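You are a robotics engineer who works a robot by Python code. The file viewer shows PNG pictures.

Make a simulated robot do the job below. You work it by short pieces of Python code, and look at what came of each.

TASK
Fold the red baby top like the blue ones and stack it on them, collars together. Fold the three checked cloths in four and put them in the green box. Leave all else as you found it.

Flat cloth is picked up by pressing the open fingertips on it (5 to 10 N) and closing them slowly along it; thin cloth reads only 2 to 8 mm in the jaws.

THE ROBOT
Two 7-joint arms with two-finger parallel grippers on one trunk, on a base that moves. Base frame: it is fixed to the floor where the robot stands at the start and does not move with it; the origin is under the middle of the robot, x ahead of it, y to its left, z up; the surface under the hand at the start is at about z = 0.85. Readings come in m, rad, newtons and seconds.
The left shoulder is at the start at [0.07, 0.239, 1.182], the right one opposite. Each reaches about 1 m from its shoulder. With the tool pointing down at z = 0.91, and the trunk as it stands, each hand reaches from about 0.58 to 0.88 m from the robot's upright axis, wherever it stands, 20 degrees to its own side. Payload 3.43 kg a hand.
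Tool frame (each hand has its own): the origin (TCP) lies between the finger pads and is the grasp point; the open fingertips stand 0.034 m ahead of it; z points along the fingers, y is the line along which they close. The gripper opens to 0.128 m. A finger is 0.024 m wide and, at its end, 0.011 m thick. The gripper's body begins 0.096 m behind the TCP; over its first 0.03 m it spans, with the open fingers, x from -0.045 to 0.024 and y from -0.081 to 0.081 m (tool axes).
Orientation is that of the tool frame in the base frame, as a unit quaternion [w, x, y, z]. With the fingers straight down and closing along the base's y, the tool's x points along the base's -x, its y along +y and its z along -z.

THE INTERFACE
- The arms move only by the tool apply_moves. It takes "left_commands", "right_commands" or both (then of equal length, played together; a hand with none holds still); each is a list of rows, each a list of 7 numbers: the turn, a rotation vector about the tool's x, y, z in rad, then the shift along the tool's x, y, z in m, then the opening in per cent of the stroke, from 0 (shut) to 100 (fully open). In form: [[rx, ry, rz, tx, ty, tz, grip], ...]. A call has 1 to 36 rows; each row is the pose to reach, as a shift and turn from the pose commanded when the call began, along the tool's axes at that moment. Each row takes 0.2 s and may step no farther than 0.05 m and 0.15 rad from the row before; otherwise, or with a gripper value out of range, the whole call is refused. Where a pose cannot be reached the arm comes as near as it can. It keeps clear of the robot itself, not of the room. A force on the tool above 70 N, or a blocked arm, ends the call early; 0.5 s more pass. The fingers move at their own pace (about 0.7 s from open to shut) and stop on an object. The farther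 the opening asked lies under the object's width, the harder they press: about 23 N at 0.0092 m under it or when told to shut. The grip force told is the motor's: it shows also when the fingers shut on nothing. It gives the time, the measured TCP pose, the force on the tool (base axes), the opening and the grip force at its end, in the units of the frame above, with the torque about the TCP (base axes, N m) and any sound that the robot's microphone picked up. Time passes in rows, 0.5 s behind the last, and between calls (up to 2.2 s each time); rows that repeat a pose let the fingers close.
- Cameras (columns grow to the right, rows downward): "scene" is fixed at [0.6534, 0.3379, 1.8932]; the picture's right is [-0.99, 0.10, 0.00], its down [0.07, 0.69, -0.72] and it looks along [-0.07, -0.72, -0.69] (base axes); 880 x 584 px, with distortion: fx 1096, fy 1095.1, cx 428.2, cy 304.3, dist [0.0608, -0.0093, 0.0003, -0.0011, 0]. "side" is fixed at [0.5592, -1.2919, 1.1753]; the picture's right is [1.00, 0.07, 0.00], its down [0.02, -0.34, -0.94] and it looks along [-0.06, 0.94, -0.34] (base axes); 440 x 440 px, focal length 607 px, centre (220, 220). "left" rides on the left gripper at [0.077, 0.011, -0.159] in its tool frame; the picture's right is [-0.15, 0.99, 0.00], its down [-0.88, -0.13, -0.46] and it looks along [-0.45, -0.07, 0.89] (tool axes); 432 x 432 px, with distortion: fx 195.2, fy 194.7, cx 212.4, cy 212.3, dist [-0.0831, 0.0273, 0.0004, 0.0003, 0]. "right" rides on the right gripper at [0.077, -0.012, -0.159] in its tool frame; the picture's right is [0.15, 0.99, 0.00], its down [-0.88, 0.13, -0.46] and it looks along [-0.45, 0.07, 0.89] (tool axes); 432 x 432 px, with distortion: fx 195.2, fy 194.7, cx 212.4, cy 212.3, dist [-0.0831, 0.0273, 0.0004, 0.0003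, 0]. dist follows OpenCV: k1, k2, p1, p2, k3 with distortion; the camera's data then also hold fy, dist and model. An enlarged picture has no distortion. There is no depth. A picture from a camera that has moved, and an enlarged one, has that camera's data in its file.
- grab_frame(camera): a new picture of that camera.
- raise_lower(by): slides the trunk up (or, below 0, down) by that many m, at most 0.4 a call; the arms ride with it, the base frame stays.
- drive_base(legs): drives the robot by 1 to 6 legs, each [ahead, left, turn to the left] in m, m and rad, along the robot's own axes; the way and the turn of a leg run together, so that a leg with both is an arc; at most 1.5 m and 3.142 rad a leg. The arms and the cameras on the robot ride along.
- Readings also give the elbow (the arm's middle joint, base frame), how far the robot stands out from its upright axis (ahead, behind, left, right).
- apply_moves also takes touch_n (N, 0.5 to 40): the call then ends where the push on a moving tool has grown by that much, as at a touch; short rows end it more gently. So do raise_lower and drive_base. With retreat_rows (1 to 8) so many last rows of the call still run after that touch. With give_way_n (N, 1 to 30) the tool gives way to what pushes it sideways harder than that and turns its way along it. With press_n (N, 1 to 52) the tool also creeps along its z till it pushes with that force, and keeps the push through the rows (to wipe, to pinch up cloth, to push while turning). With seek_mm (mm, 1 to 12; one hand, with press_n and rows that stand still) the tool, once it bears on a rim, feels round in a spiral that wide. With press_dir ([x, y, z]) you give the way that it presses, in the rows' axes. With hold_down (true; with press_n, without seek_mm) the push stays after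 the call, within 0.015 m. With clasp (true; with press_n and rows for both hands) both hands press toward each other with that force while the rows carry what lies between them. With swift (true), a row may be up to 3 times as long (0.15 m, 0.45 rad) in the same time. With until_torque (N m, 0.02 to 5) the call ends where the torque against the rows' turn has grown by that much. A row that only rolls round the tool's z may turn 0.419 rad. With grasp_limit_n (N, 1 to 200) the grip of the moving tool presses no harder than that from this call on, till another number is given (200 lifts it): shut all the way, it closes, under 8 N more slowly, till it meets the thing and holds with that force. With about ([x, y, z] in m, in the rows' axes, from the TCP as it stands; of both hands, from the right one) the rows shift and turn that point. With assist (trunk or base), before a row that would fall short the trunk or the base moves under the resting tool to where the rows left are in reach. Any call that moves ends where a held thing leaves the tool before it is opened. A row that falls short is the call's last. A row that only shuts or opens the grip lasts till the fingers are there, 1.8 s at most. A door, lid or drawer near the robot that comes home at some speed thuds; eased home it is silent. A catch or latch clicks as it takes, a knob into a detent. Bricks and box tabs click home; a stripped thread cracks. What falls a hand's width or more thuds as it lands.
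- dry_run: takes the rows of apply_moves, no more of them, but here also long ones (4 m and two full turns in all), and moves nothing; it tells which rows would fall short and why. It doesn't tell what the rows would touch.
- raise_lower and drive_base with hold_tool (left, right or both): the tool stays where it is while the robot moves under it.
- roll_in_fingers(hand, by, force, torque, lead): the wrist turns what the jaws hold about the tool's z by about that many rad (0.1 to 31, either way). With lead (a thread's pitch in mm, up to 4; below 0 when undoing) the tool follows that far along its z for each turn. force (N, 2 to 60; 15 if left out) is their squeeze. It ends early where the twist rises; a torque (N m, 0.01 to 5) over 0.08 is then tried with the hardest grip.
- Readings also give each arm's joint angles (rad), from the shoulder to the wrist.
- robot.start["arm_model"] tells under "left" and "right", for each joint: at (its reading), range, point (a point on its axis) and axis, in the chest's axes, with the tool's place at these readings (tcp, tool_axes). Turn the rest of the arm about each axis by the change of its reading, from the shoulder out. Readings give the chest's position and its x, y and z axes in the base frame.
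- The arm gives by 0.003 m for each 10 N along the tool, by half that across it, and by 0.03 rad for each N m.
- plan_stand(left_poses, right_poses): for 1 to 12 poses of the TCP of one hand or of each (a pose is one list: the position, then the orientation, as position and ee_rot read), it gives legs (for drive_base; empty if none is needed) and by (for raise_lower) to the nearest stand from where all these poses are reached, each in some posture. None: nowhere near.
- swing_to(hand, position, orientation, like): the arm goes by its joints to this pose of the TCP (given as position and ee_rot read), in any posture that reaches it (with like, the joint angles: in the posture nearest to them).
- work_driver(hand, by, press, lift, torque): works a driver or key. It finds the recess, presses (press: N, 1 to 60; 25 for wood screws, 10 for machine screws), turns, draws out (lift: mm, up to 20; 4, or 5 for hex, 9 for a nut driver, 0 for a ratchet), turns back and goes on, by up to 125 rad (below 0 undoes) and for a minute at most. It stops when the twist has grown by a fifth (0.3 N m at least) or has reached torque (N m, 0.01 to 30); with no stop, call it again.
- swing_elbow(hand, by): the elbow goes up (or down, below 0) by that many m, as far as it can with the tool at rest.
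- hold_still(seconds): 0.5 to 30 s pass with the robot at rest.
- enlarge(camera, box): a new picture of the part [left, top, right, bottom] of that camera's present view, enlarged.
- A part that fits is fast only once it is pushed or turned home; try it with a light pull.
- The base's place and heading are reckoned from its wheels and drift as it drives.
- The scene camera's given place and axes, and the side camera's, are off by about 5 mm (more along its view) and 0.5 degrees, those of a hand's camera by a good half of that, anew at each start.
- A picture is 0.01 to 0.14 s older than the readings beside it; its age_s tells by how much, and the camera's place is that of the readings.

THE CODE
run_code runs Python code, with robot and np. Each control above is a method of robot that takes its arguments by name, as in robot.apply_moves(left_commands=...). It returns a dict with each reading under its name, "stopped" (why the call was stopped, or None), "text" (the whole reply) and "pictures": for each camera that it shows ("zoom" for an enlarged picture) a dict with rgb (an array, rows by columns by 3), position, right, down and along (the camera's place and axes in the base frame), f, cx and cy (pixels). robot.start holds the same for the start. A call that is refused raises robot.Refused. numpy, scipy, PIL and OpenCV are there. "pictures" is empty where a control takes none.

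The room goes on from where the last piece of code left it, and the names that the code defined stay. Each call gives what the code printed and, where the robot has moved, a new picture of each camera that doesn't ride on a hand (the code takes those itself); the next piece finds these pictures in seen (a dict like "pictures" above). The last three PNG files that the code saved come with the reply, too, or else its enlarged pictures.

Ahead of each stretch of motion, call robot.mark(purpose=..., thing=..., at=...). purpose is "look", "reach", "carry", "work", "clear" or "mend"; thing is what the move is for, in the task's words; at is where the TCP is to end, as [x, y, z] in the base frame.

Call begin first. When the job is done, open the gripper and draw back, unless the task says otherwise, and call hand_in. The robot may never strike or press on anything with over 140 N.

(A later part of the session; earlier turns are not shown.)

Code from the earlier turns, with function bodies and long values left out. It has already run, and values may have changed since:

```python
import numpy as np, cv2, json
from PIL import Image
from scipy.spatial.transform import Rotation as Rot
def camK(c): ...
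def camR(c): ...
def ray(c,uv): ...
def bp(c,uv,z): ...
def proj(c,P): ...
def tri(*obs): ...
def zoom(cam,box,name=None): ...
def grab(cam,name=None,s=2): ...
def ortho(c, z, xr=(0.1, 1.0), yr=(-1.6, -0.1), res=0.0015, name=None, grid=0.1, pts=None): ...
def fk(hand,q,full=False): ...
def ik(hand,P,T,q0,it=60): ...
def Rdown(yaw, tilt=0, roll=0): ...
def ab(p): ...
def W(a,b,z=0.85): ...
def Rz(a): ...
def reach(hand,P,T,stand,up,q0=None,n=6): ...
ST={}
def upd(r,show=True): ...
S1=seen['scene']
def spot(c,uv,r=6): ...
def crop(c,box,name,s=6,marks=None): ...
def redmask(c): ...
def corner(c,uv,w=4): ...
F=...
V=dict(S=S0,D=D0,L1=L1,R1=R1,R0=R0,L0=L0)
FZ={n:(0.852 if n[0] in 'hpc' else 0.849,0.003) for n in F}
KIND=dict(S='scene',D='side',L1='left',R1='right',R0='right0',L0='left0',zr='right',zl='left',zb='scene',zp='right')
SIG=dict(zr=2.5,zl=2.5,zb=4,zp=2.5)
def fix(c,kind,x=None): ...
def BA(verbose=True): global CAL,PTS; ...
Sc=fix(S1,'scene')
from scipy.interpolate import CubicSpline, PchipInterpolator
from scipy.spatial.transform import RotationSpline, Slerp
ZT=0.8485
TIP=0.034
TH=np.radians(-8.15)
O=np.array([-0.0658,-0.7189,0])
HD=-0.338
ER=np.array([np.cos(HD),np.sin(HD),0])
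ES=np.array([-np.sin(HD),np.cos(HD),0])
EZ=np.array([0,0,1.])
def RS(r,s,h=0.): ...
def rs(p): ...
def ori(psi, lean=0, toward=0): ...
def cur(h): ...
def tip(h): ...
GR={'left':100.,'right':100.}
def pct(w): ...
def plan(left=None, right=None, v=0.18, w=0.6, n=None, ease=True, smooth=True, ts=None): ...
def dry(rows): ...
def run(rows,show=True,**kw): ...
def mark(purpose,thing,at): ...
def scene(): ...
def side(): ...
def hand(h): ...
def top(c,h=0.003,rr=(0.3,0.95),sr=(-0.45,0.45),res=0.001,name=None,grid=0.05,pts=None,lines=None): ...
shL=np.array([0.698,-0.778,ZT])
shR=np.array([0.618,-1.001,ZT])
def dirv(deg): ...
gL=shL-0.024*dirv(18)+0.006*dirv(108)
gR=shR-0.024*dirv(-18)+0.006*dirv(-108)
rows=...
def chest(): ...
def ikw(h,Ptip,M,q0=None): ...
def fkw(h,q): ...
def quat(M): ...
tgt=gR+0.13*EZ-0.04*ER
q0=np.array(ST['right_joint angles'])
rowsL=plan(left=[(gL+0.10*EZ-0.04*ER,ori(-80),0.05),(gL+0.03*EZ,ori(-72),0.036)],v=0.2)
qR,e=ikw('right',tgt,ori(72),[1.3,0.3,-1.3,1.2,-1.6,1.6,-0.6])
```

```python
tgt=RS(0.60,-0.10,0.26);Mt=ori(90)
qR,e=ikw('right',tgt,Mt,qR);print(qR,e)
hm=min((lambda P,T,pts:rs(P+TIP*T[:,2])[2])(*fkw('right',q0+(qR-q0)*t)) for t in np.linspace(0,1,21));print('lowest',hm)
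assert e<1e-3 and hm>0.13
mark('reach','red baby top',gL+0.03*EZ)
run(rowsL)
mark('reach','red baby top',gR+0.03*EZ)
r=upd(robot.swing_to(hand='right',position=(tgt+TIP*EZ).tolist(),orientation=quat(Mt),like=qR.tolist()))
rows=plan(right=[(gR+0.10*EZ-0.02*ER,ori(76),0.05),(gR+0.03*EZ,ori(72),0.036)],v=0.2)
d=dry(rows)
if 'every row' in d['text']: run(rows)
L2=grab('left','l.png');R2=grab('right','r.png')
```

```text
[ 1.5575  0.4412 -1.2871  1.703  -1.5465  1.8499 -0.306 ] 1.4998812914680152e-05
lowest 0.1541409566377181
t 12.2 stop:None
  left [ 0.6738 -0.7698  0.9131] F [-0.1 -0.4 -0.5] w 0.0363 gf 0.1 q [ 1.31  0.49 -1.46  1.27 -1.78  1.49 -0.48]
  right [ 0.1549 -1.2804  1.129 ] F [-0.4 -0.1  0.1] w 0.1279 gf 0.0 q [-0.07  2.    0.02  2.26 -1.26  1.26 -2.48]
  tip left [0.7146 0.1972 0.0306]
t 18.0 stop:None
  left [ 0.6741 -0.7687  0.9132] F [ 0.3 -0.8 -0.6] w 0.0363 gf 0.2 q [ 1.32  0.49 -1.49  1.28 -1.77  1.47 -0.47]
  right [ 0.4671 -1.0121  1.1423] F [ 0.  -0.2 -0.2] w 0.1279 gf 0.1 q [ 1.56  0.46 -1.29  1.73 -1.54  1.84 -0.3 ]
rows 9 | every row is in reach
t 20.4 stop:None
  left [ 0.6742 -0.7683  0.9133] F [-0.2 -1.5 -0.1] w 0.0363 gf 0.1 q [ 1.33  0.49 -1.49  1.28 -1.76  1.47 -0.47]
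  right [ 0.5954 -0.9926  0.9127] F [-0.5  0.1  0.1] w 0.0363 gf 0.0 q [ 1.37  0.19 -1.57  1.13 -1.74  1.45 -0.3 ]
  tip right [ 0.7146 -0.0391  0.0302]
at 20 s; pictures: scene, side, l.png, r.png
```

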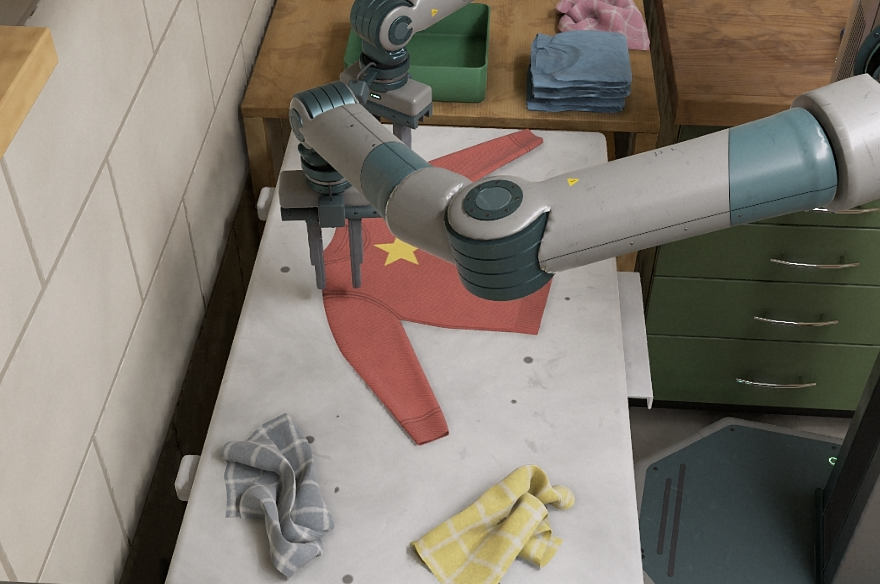

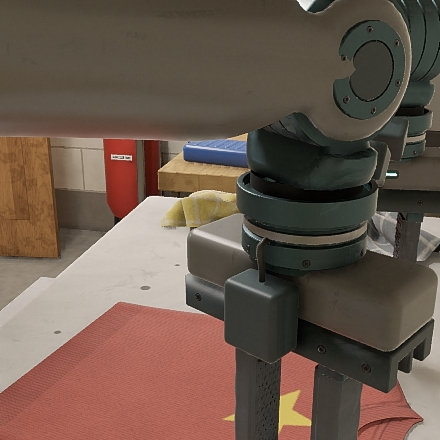

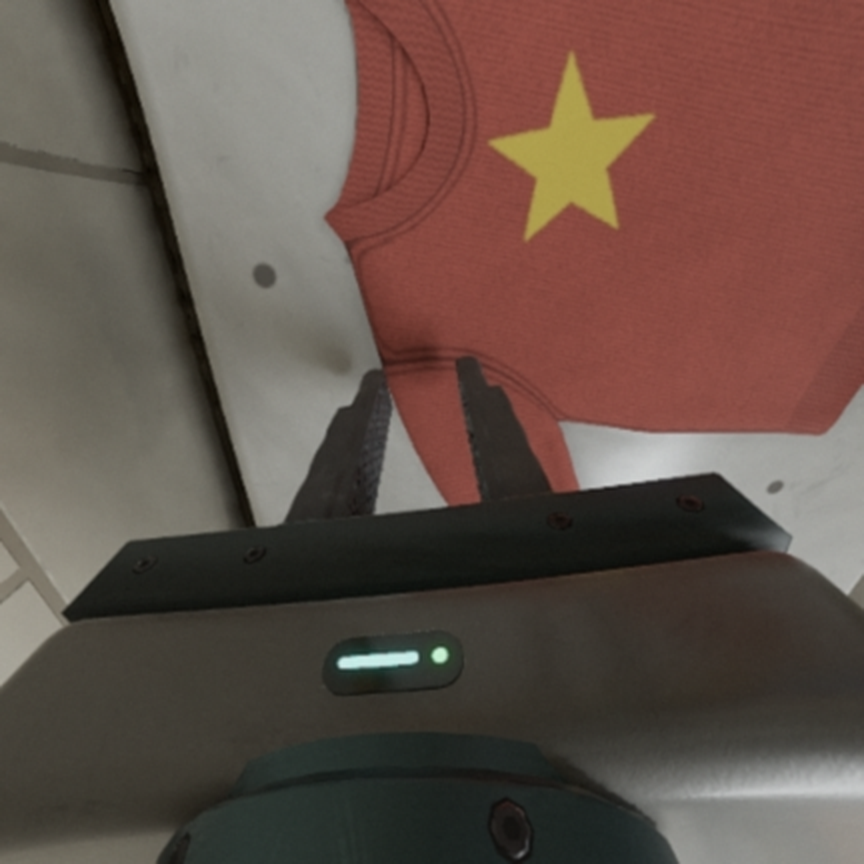

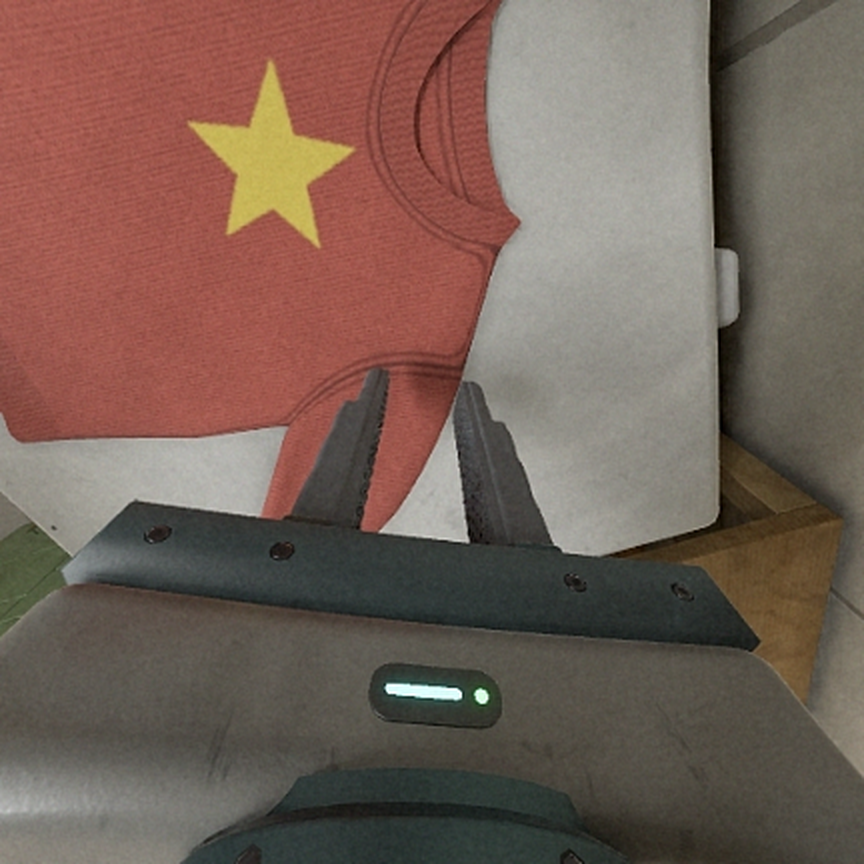

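```python
def ycorner(c,uv,w=3):
    f=c['rgb'].astype(np.float32);g=f[...,1]/(f[...,0]+5)
    return cv2.cornerSubPix(g,np.array([[uv]],np.float32),(w,w),(-1,-1),(3,40,0.001))[0,0].astype(float)
def ycent(c,box):
    l,t,r,b=box;f=c['rgb'][t:b,l:r].astype(float);m=(f[...,1]/(f[...,0]+5)>0.68)&(f[...,2]/(f[...,0]+5)<0.65)
    cnt=max(cv2.findContours(m.astype(np.uint8),0,1)[0],key=len)[:,0,:]+[l,t]
    return cnt
V.update(L2=L2,R2=R2);KIND.update(L2='left',R2='right')
# star tips in order: to collar, robot-left, left-hem, right-hem, robot-right
star=dict(S=[(373,246),(385,265.5),(419,264),(427,243),(400,230.5)],L2=[(244,70.5),(262.5,120.5),(309.5,114.5),(327.5,57.5),(285.5,24.5)],R2=[(178,74.5),(135,29),(93.5,61),(113.5,118),(159.5,124)])
for i in range(5):
    F['st%d'%i]={v:np.array(star[v][i],float) for v in star};FZ['st%d'%i]=(0.852,0.003)
F['s5']=dict(S=spot(S1,(285,269),7),L2=spot(L2,(132,137),10));FZ['s5']=(0.8485,0.002)
F['s1']['L2']=spot(L2,(387,243),6)
F['hemL']['L2']=np.array([411,217.]);F['hemR']['R2']=np.array([9,220.]);SIG.update(L2=1.0,R2=1.0)
BA()
def foot(h,P=None,M=None,w=None):
    p,M0=cur(h);M=M0 if M is None else M;P=p+TIP*M0[:,2] if P is None else P;w=ST[h+'_gripper_width'] if w is None else w
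    return [np.array([P+M@[x,sg*y,0] for x,y in ((-.012,w/2),(.012,w/2),(.012,w/2+.011),(-.012,w/2+.011))]) for sg in (1,-1)]
def local(c,P,half=0.08,h=0.003,feet=(),name=None,res=0.0003):
    r,s,_=rs(P);rr=(r-half,r+half);sr=(s-half,s+half)
    top(c,h,rr,sr,res,name='tmp.png',grid=0.02);im=np.array(Image.open('tmp.png'))
    for f in feet:
        q=rs(f);cv2.polylines(im,[np.c_[(sr[1]-q[:,1])/res,(rr[1]-q[:,0])/res].round().astype(np.int32)],True,(0,255,0),1)
    if name: Image.fromarray(im).save(name)
    return im
Image.fromarray(np.hstack([local(fix(L2,'left'),gL,feet=foot('left')),local(fix(R2,'right'),gR,feet=foot('right'))])).save('a.png')
zoom('scene',[290,200,410,300],'z1.png');
```

```text
[[ 0.0018  0.0005 -0.0009  0.0003  0.0014  0.0013]
 [-0.0015 -0.0013  0.0109  0.0016 -0.0019 -0.005 ]
 [ 0.0016  0.0013  0.0014  0.0028  0.0004  0.0001]
 [ 0.0017 -0.0004 -0.0012 -0.0019 -0.0005  0.0043]] [ 0.0082 -0.0109  0.0215]
S {'hemL': [0.4, -0.1], 'hemR': [0.0, 0.2], 'pitL': [-1.4, -0.1], 'pitR': [0.2, 0.1], 'cufLi': [0.4, -0.1], 'cufLo': [-0.1, -0.1], 's1': [-0.0, 0.2], 's2': [0.1, 0.1], 's3': [-0.2, 0.1], 's4': [0.1, 0.1], 'st0': [0.3, -0.4], 'st1': [-0.3, 0.1], 'st2': [-0.2, 0.2], 'st3': [0.5, -0.2], 'st4': [-0.1, 0.1], 's5': [0.2, 0.0]}
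D {'hemL': [2.4, 0.2], 'pitL': [-0.3, -0.2], 'cufLi': [0.1, 0.6], 'cufLo': [-0.1, -0.0], 's1': [-0.0, -0.0], 's2': [0.0, -0.3], 's3': [-0.5, -0.0]}
L1 {'hemL': [0.0, -0.4], 'hemR': [0.2, -0.3], 'pitL': [-0.2, -0.7], 'pitR': [-0.0, 0.4], 's1': [-0.2, 0.3], 's2': [-0.2, 0.1], 's3': [0.3, 0.2], 's4': [-0.1, 0.2]}
R1 {'hemR': [0.1, 0.2], 's3': [-0.1, -0.1], 's4': [0.1, -0.1]}
R0 {'hemL': [-0.6, -0.4], 'cufLi': [0.3, 0.9], 'cufLo': [0.1, -0.0], 's1': [-0.0, -0.0], 's3': [0.0, 0.2]}
zr {'b1': [0.6, -6.4], 'b2': [-1.8, 18.2], 'b3': [-0.1, 0.8], 'b4': [0.2, -0.2], 'b5': [-0.1, 0.6], 'b6': [0.4, -2.3]}
zl {'b1': [0.4, 0.2], 'b2': [2.6, -2.2], 'b3': [-0.5, -0.0], 'b4': [-0.4, 1.1], 'b5': [-0.4, -0.1], 'b6': [0.3, 0.7], 'b7': [-0.1, -1.1]}
zb {'b1': [-2.4, -2.5], 'b2': [3.6, -0.8], 'b3': [0.3, 1.3], 'b4': [0.4, 1.0], 'b5': [0.2, 0.9], 'b6': [-1.0, -1.5], 'b7': [-1.1, -0.5], 'pk': [-1.3, -0.4]}
zp {'pk': [0.2, -0.8]}
L2 {'hemL': [-0.2, 0.4], 's1': [0.6, 0.5], 'st0': [-0.4, 0.4], 'st1': [0.3, 0.1], 'st2': [0.1, -0.4], 'st3': [-0.3, -0.3], 'st4': [0.4, 0.0], 's5': [-0.3, 0.1]}
R2 {'hemR': [0.6, 0.4], 'st0': [-0.0, 0.1], 'st1': [-0.1, 0.2], 'st2': [-0.2, -0.0], 'st3': [0.1, -0.6], 'st4': [0.3, -0.0]}
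hemL [ 0.4124 -0.6768  0.8511]
hemR [ 0.3356 -0.899   0.8556]
pitL [ 0.5929 -0.7185  0.8502]
pitR [ 0.5037 -0.98    0.8522]
cufLi [ 0.5457 -0.5132  0.8545]
cufLo [ 0.5837 -0.4996  0.8515]
s1 [ 0.431  -0.6331  0.8482]
s2 [ 0.4593 -0.5632  0.8481]
s3 [ 0.3608 -0.7442  0.8495]
s4 [ 0.2749 -0.9612  0.8498]
b1 [ 0.3441 -1.1993  0.9014]
b2 [ 0.3237 -1.2321  0.9077]
b3 [ 0.312  -1.3143  0.9053]
b4 [ 0.3133 -1.3643  0.9028]
b5 [ 0.326  -1.2953  0.9063]
b6 [ 0.333  -1.2542  0.9025]
b7 [ 0.3495 -1.2043  0.8513]
pk [ 0.1067 -1.3751  0.8532]
st0 [ 0.6236 -0.8763  0.85  ]
st1 [ 0.6092 -0.8286  0.8524]
st2 [ 0.5604 -0.8275  0.8526]
st3 [ 0.5444 -0.8749  0.8514]
st4 [ 0.5831 -0.9048  0.8522]
s5 [ 0.7513 -0.8364  0.8483]
at 20 s; pictures: tmp.png, a.png, z1.png
```

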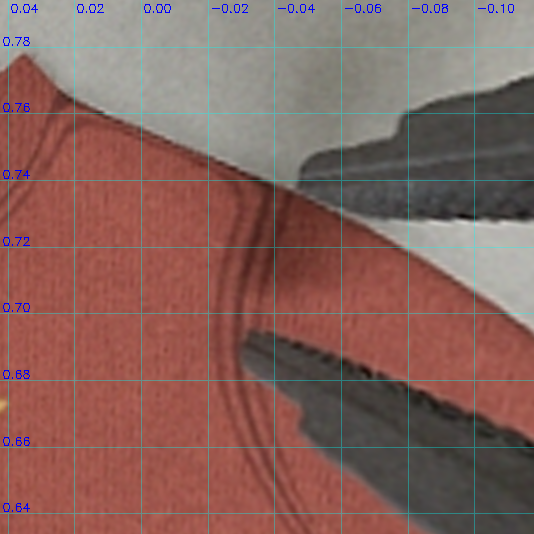

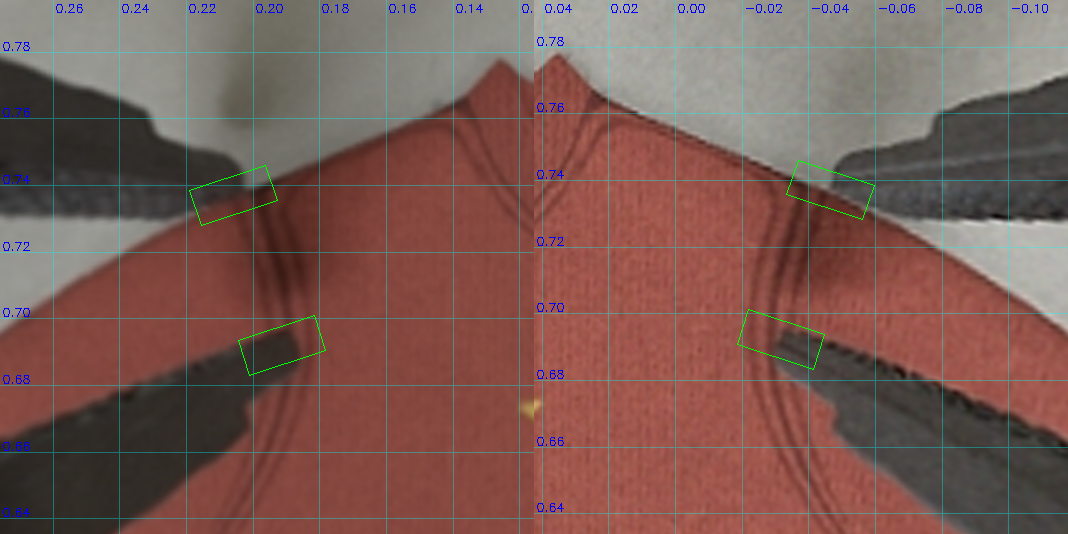

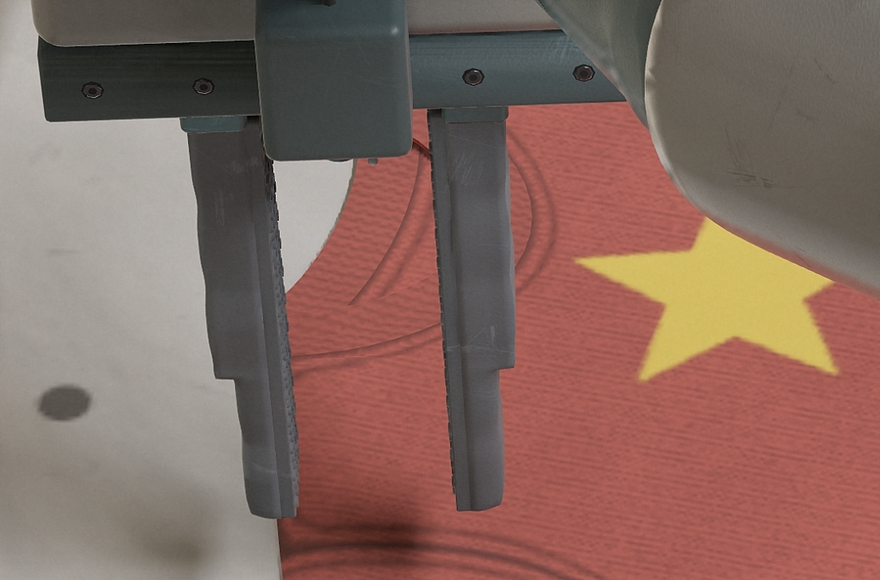

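```python
def pinch(hs,force=7,step=0.006,pre=5,show=True,to=0.0):
    w0=max(GR[h] for h in hs)*0.00128;n=int(max(2,np.floor((w0-to)/step)))
    rows={h+'_commands':[[0]*6+[GR[h]]]*pre+[[0]*6+[float(g)] for g in np.linspace(GR[h],pct(to),n+1)[1:]]+[[0]*6+[pct(to)]] for h in hs}
    return run(rows,show,press_n=force)
mark('reach','red baby top',gL)
run(plan(left=[(gL-0.002*ER+0.008*EZ,)],right=[(gR-0.002*ER+0.008*EZ,)],n=3))
r=pinch(['left','right']);print(r['text'][:300])
zoom('left',[150,130,280,260],'z1.png');zoom('right',[150,130,280,260],'z2.png');zoom('scene',[290,230,410,330],'z3.png');
```

```text
t 22.1 stop:None
  left [ 0.6722 -0.7705  0.8907] F [ 0.4 -0.4  0. ] w 0.0363 gf 0.0 q [ 1.3   0.48 -1.5   1.26 -1.78  1.44 -0.48]
  right [ 0.5933 -0.9902  0.8904] F [ 0.1  0.5 -0.5] w 0.0363 gf 0.2 q [ 1.34  0.19 -1.58  1.12 -1.76  1.42 -0.31]
  tip left [0.7134 0.1959 0.0082]
  tip right [ 0.7119 -0.0375  0.0079]
t 30.5 stop:None
  left [ 0.6711 -0.7724  0.8862] F [-0.2 -2.5  7.1] w 0.0070 gf 2.6 q [ 1.29  0.47 -1.5   1.24 -1.78  1.43 -0.48]
  right [ 0.5939 -0.989   0.886 ] F [-0.9  1.8  7.2] w 0.0066 gf 2.3 q [ 1.33  0.18 -1.58  1.1  -1.77  1.41 -0.32]
  tip left [0.7129 0.1938 0.0037]
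  tip right [ 0.7121 -0.0362  0.0035]
clock: 30.5
left_position: [0.6711, -0.7724, 0.8862]
left_ee_rot: [-0.002, -0.698, 0.716, 0.0]
left_ft_force: [-0.2, -2.5, 7.1]
left_mean force: [-0.22, -1.9, 6.63]
left_torque: [0.17, 0.13, 0.03]
left_gripper_width: 0.007
left_gripper_force: 2.6
left_joint angles: [1.292, 0.473, -1.504, 1.244, -1.7
at 31 s; pictures: scene, side, z1.png, z2.png, z3.png
```

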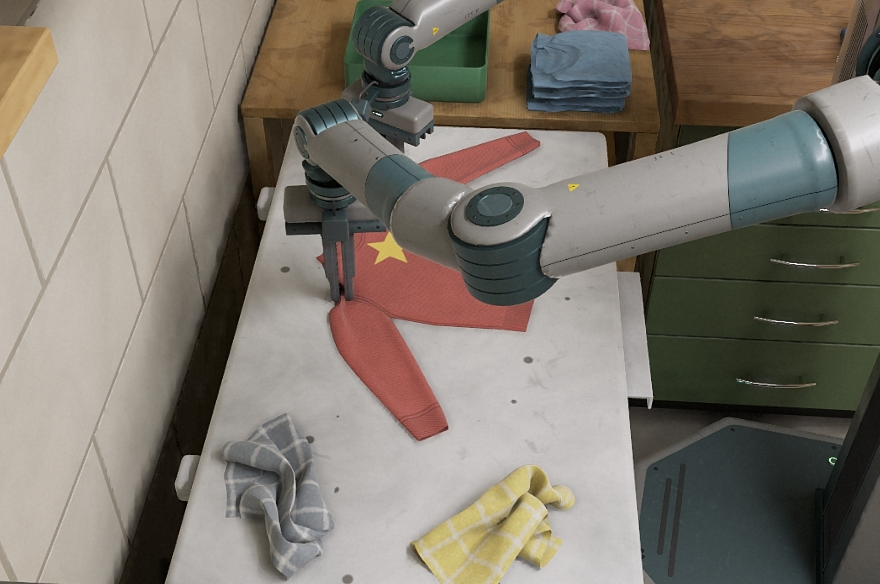

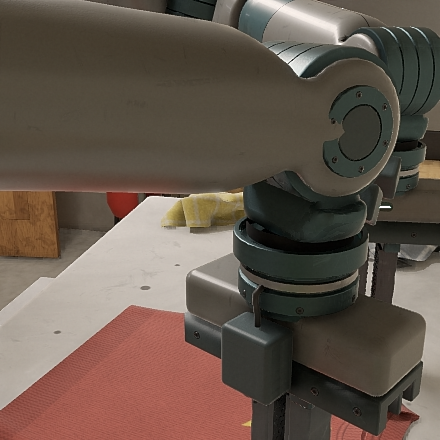

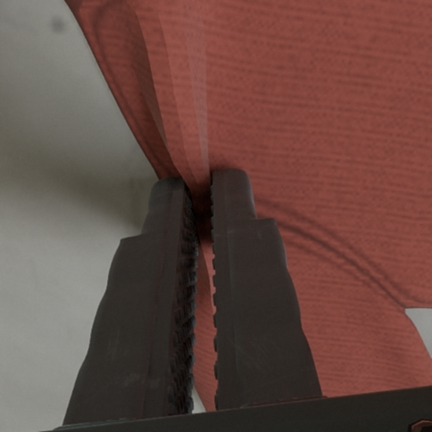

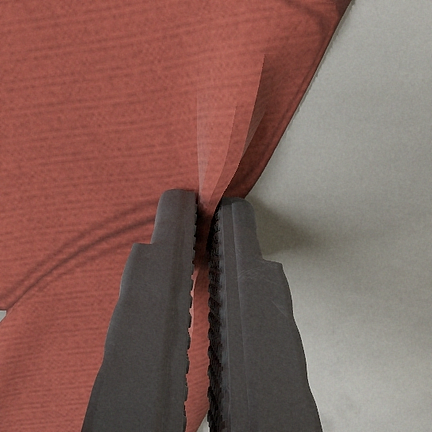

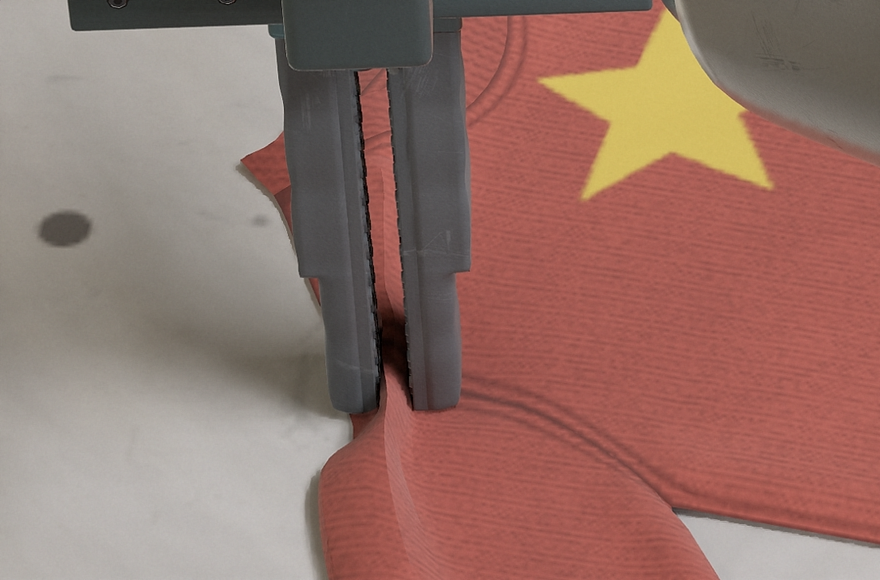

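```python
def two(r,s,h,half,psi,lean=0,w=None):
    return (RS(r,s+half,h),ori(-psi,lean),w),(RS(r,s-half,h),ori(psi,lean),w)
def both(*a): return dict(left=[x[0] for x in a],right=[x[1] for x in a])
rows=plan(**both(two(0.713,0.079,0.03,0.115,75),two(0.725,0.065,0.16,0.116,88,10),two(0.75,0.045,0.30,0.117,98,22)),v=0.13)
d=dry(rows)
if 'every row' in d['text']:
    mark('work','red baby top',RS(0.75,0.162,0.30)); r=run(rows)
grab('left','l.png');grab('right','r.png');
```

```text
rows 14 | every row is in reach
t 33.9 stop:None
  left [ 0.6837 -0.8099  1.1762] F [-1.4 -2.6 -0.8] w 0.0035 gf 22.0 q [ 1.66  0.54 -1.41  1.58 -1.82  1.58 -0.7 ]
  right [ 0.6058 -1.0324  1.1765] F [ 1.9  2.2 -1.8] w 0.0035 gf 23.2 q [ 1.72  0.37 -1.49  1.5  -1.79  1.55 -0.58]
  tip left [0.7501 0.1626 0.2962]
  tip right [ 0.7502 -0.0731  0.2964]
at 35 s; pictures: scene, side, l.png, r.png
```

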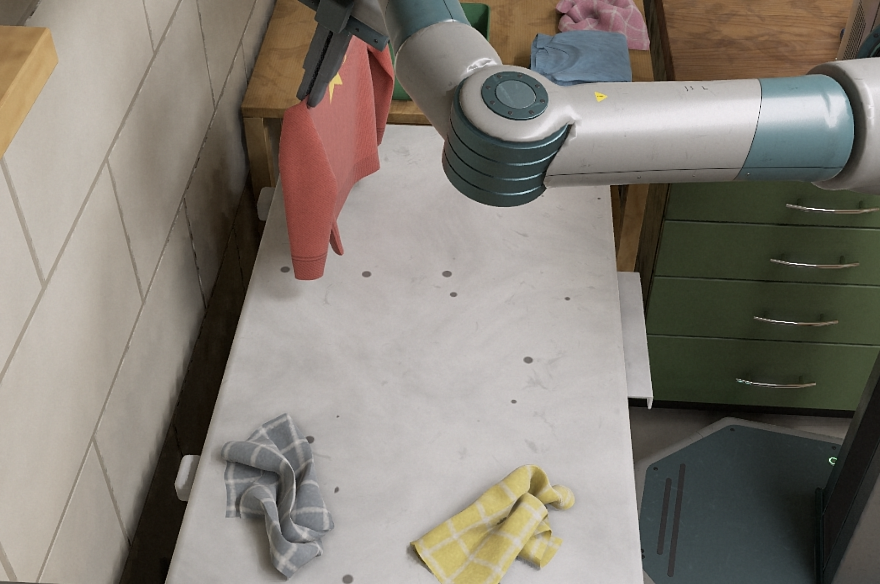

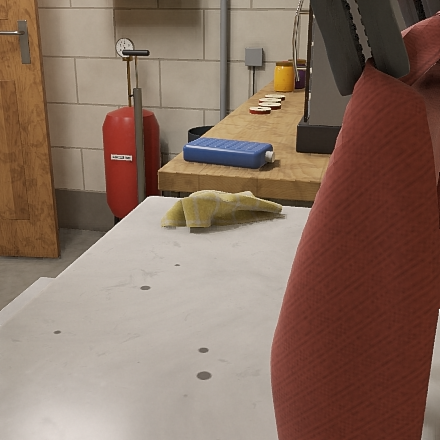

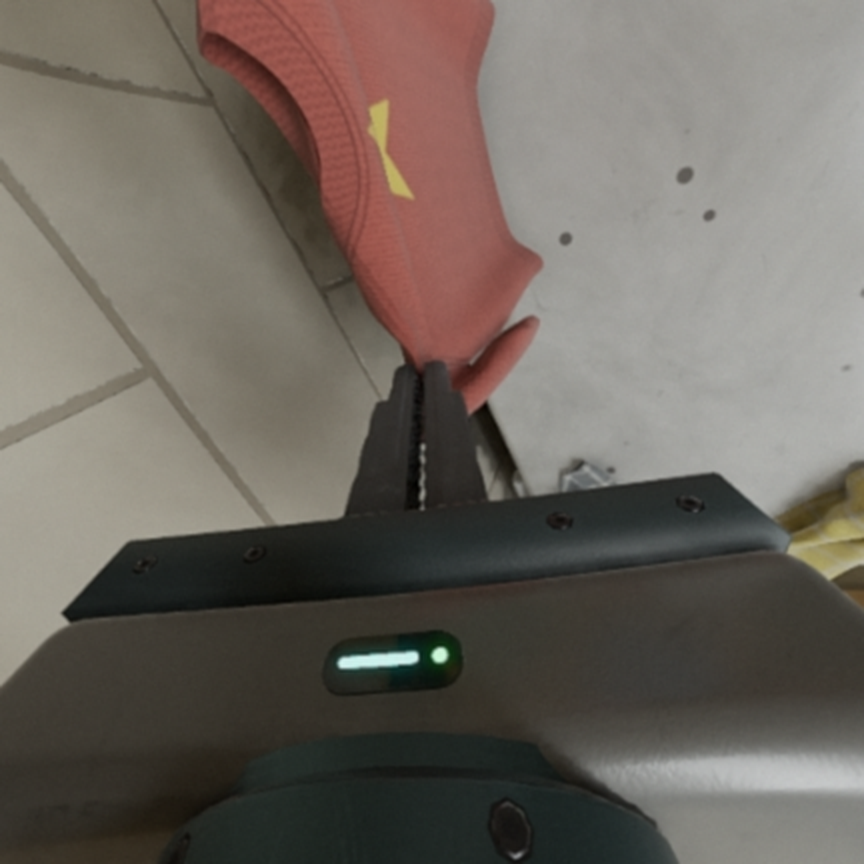

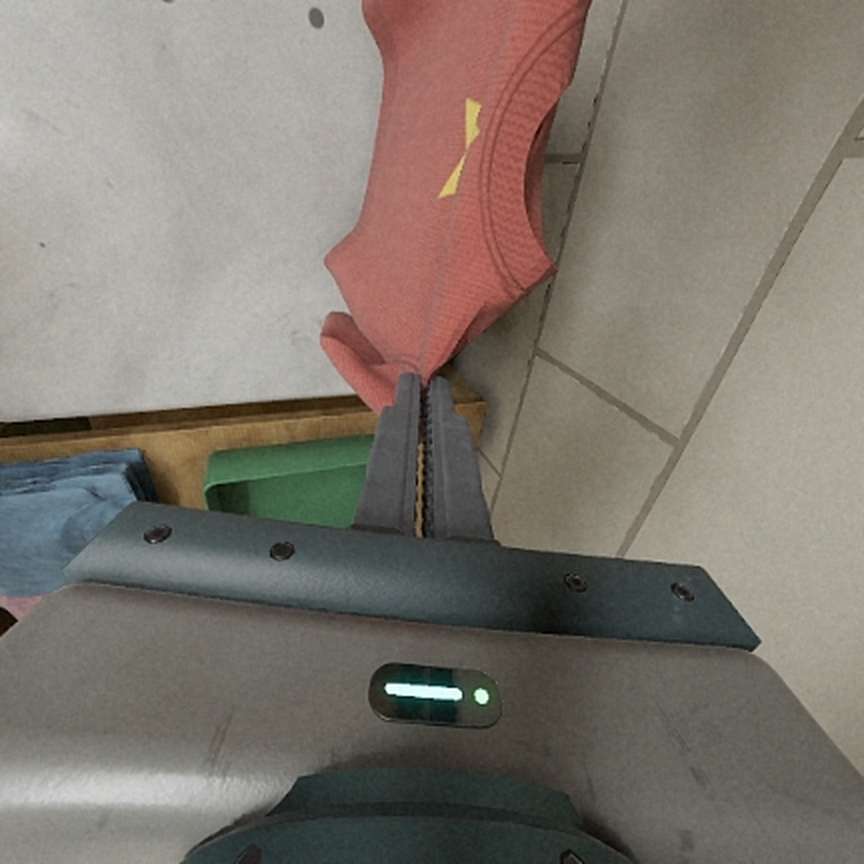

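```python
Sx=scene();Lx=hand('left');Rx=hand('right')
for n,a,b in [('hem',(341,254),(270.5,131.5)),('cuff',(322,276),(268,160))]:
    X,e=tri((Sx,a),(Lx,b));print(n,rs(X),e)
X,e=tri((Sx,(380,167)),(Rx,(162,131)));print('hemR',rs(X),e)
rows=plan(**both(two(0.735,0.045,0.265,0.117,96,22),two(0.68,0.045,0.19,0.117,93,26),two(0.58,0.045,0.085,0.117,88,38),two(0.495,0.045,0.02,0.117,84,50)),v=0.12)
dry(rows);
zoom('scene',[240,40,440,300],'z1.png');
```

```text
hem [0.7213 0.153  0.0414] [0.0043, 0.0043]
cuff [0.7325 0.2082 0.0463] [0.0017, 0.0017]
hemR [ 0.7318 -0.0538  0.0418] [0.0003, 0.0003]
rows 18 | left hand would fall short: row 16, 17, 18 (row 16: joint 3, 5 at its end (1 is at the shoulder); short by 0.013 m and 0.035 rad; another posture of the arm reaches the last pose; with assist the robot looks for a place from which the rows are in reach)
at 36 s; pictures: scene, side, z1.png
```

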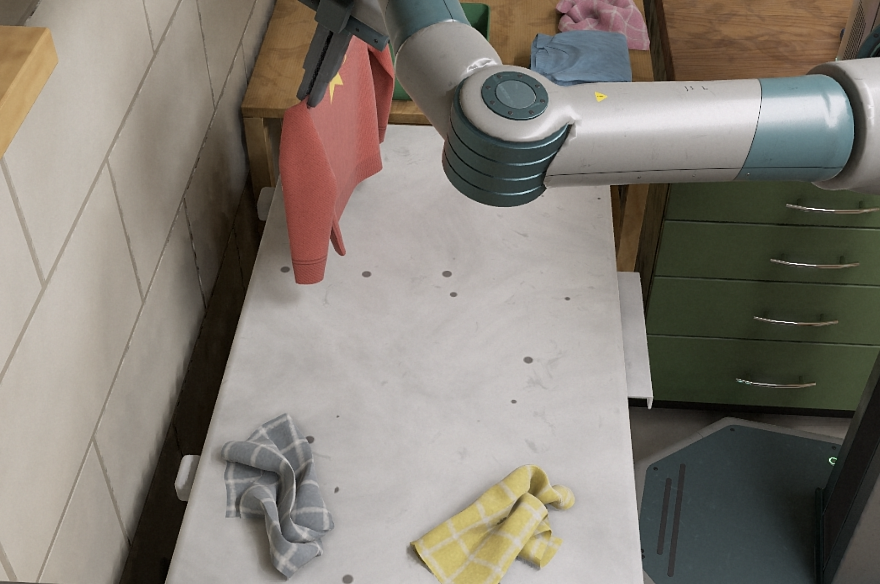

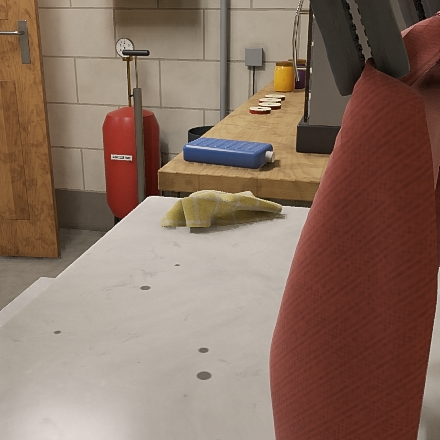

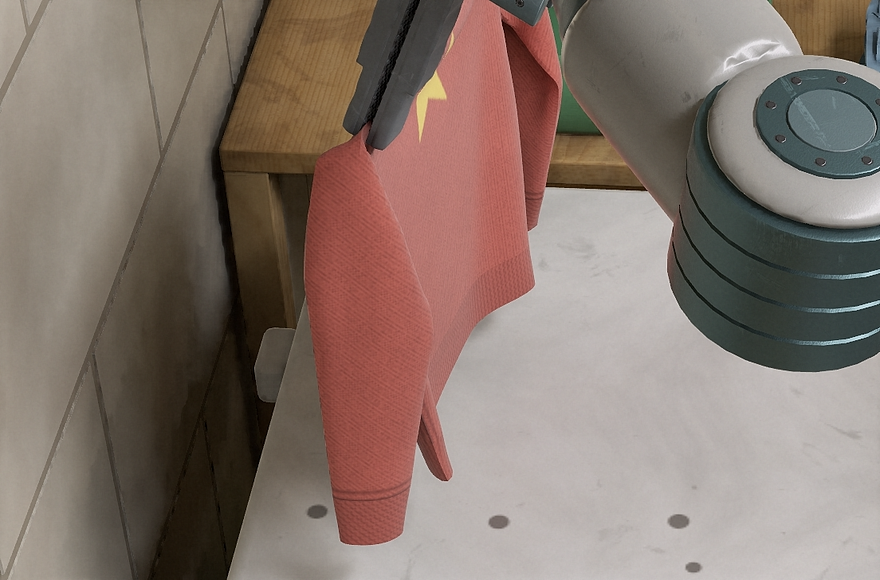

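```python
for rend,lean in [(0.47,45),(0.47,38),(0.47,30),(0.48,40)]:
    rows=plan(**both(two(0.745,0.045,0.262,0.118,100,22),two(0.68,0.045,0.195,0.118,100,24),two(0.57,0.045,0.085,0.118,95,lean*0.8),two(rend,0.045,0.014,0.118,88,lean)),v=0.12)
    print(rend,lean,end=' ');dry(rows)
```

```text
0.47 45 rows 19 | left hand would fall short: row 18, 19 (row 18: joint 3, 5 at its end (1 is at the shoulder); short by 0.02 m and 0.035 rad; another posture of the arm reaches the last pose; with assist the robot looks for a place from which the rows are in reach)
0.47 38 rows 19 | every row is in reach
0.47 30 rows 19 | every row is in reach
0.48 40 rows 19 | every row is in reach
at 36 s; pictures: scene, side
```

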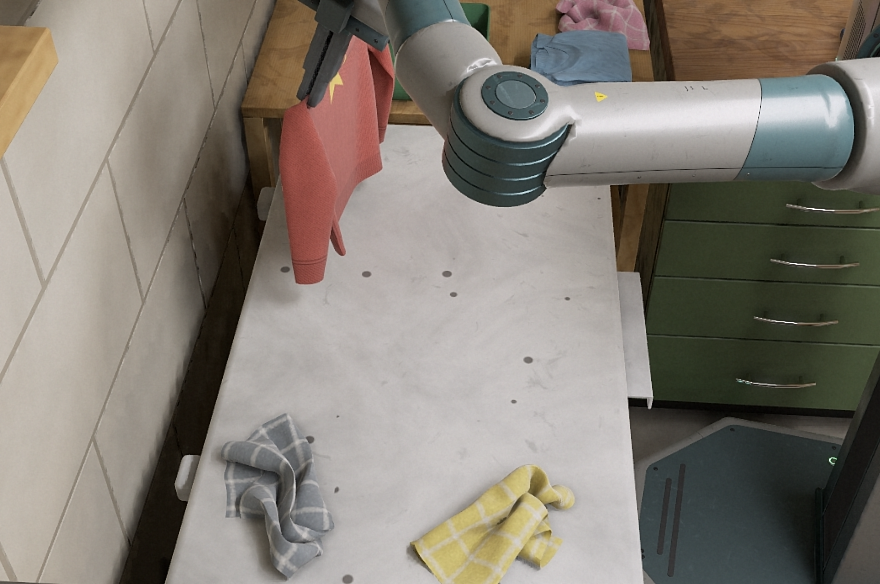

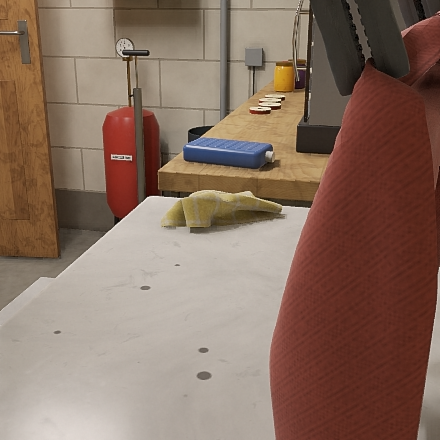

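```python
rows=plan(**both(two(0.745,0.045,0.262,0.118,100,22),two(0.68,0.045,0.212,0.118,100,24),two(0.57,0.045,0.10,0.118,95,31),two(0.47,0.045,0.015,0.118,88,38)),v=0.12)
d=dry(rows)
if 'every row' in d['text']:
    mark('work','red baby top',RS(0.47,0.163,0.015)); r=run(rows)
grab('left','l.png');grab('right','r.png');
```

```text
rows 19 | every row is in reach
t 40.3 stop:None
  left [ 0.4104 -0.7133  0.8909] F [-1.7 -1.8  0. ] w 0.0035 gf 21.6 q [ 1.35  0.6  -2.17  2.5  -2.87  1.65  0.56]
  right [ 0.3339 -0.9383  0.8898] F [ 2.3  2.6 -1.5] w 0.0035 gf 22.9 q [ 1.23  0.38 -1.99  2.4  -2.76  1.8   0.54]
  tip left [0.4683 0.1632 0.0156]
  tip right [ 0.4708 -0.0744  0.0145]
at 40 s; pictures: scene, side, l.png, r.png
```

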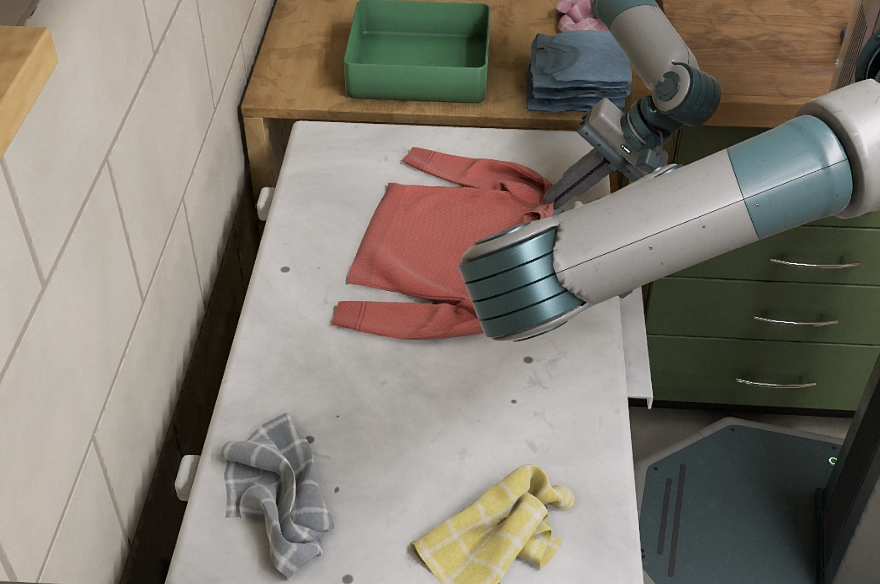

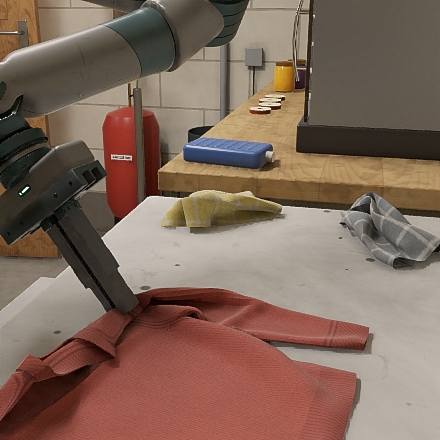

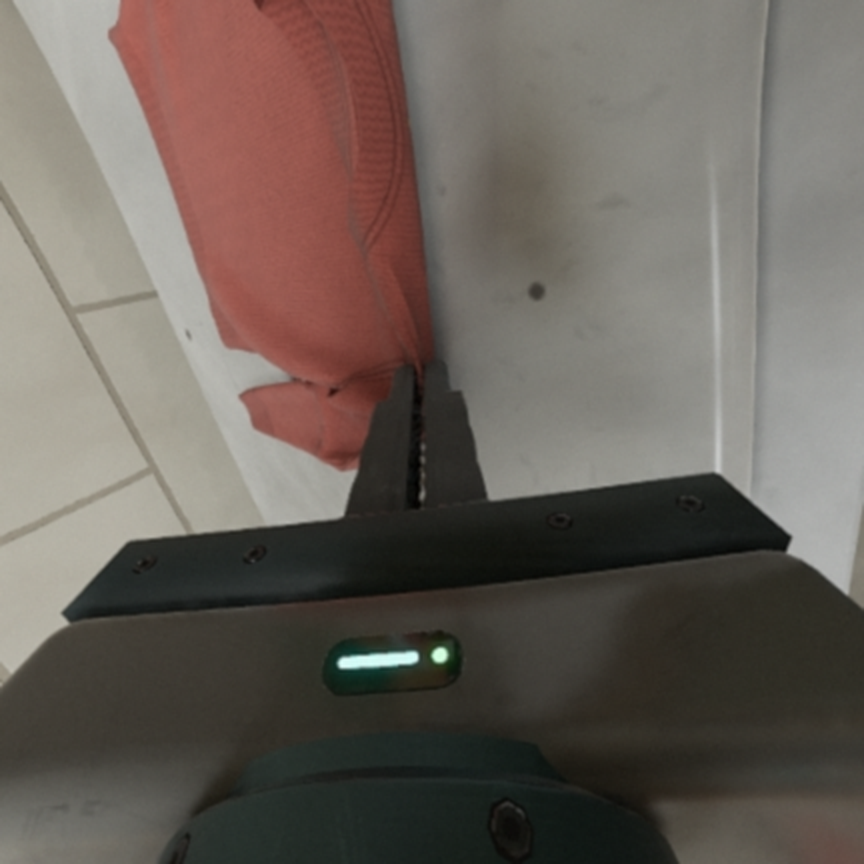

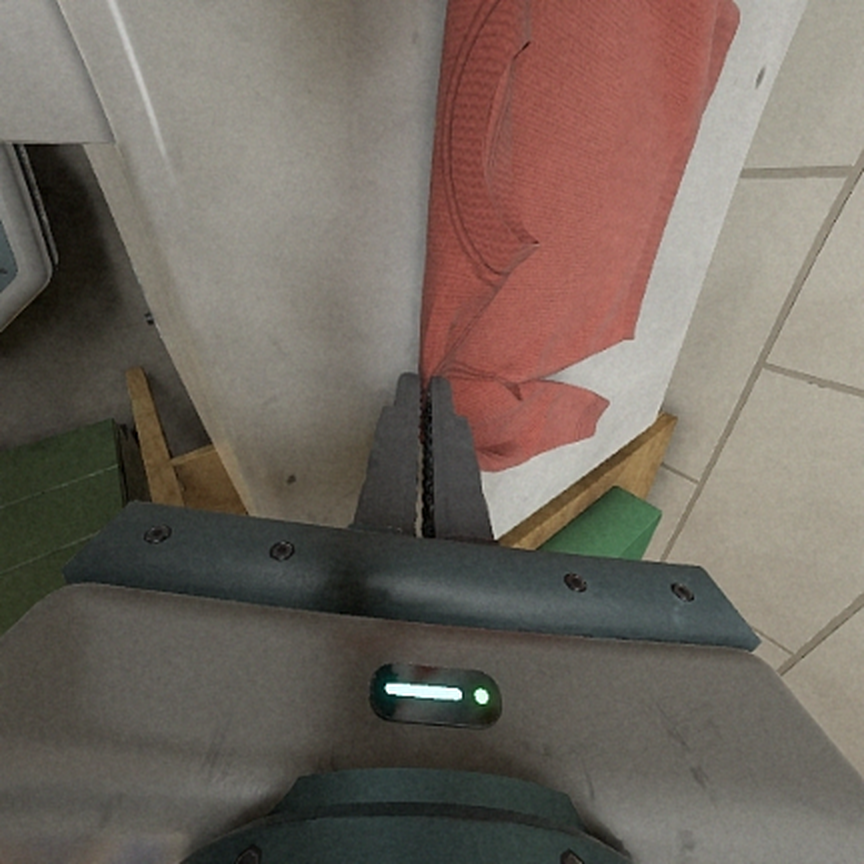

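```python
zoom('side',[0,240,220,440],'z1.png');zoom('scene',[320,130,580,350],'z2.png');top(scene(),name='o.png',rr=(0.33,0.88),sr=(-0.3,0.4),res=0.0008);
```

```text
at 40 s; pictures: z1.png, z2.png, o.png
```

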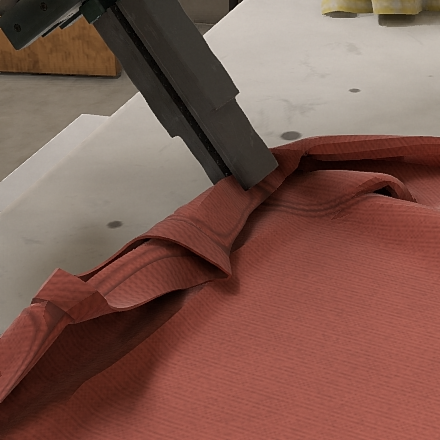

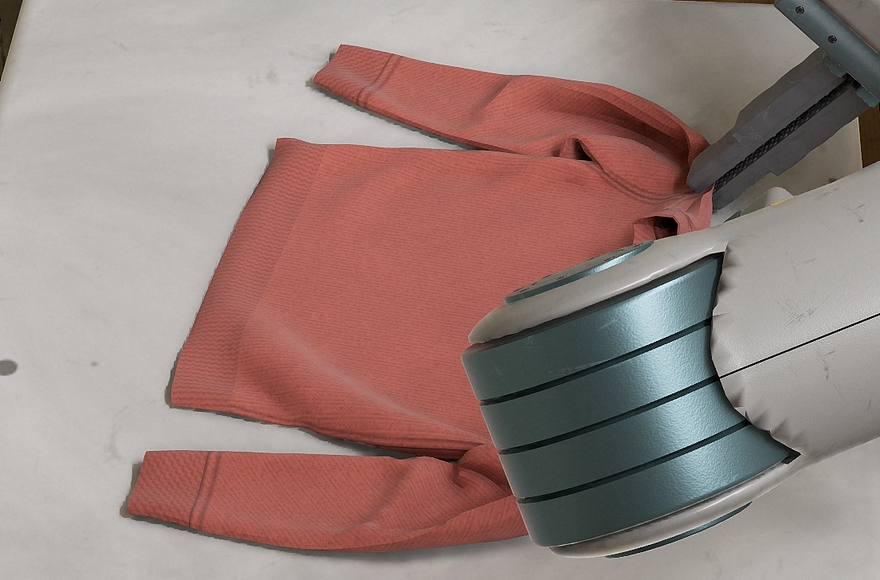

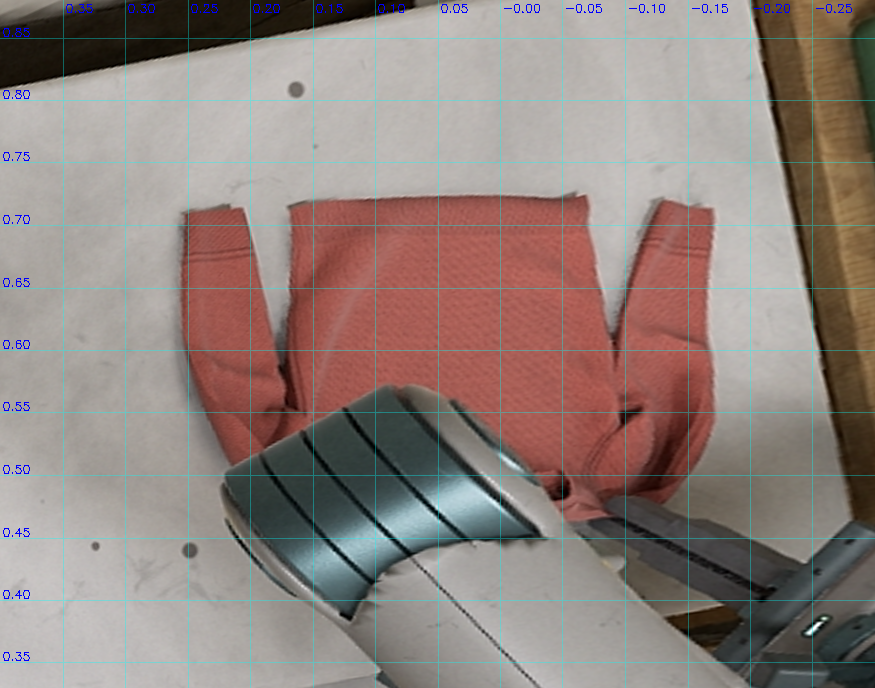

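```python
mark('clear','red baby top',RS(0.44,0.163,0.09))
rows=plan(**both(two(0.468,0.045,0.016,0.117,88,38,0.016),two(0.45,0.045,0.028,0.117,86,32,0.02),two(0.44,0.045,0.09,0.12,75,12,0.034)),ts=[0.5,0.5,0.9])
d=dry(rows)
if 'every row' in d['text']: r=run(rows)
grab('left','l.png');grab('right','r.png');zoom('side',[0,240,220,440],'z1.png');
```

```text
rows 11 | left hand would fall short: row 6, 7 (row 6: joint 4 at its end (1 is at the shoulder); short by 0.011 m and 0.052 rad; another posture of the arm reaches the last pose; with assist the robot looks for a place from which the rows are in reach)
at 40 s; pictures: scene, side, l.png, r.png, z1.png
```

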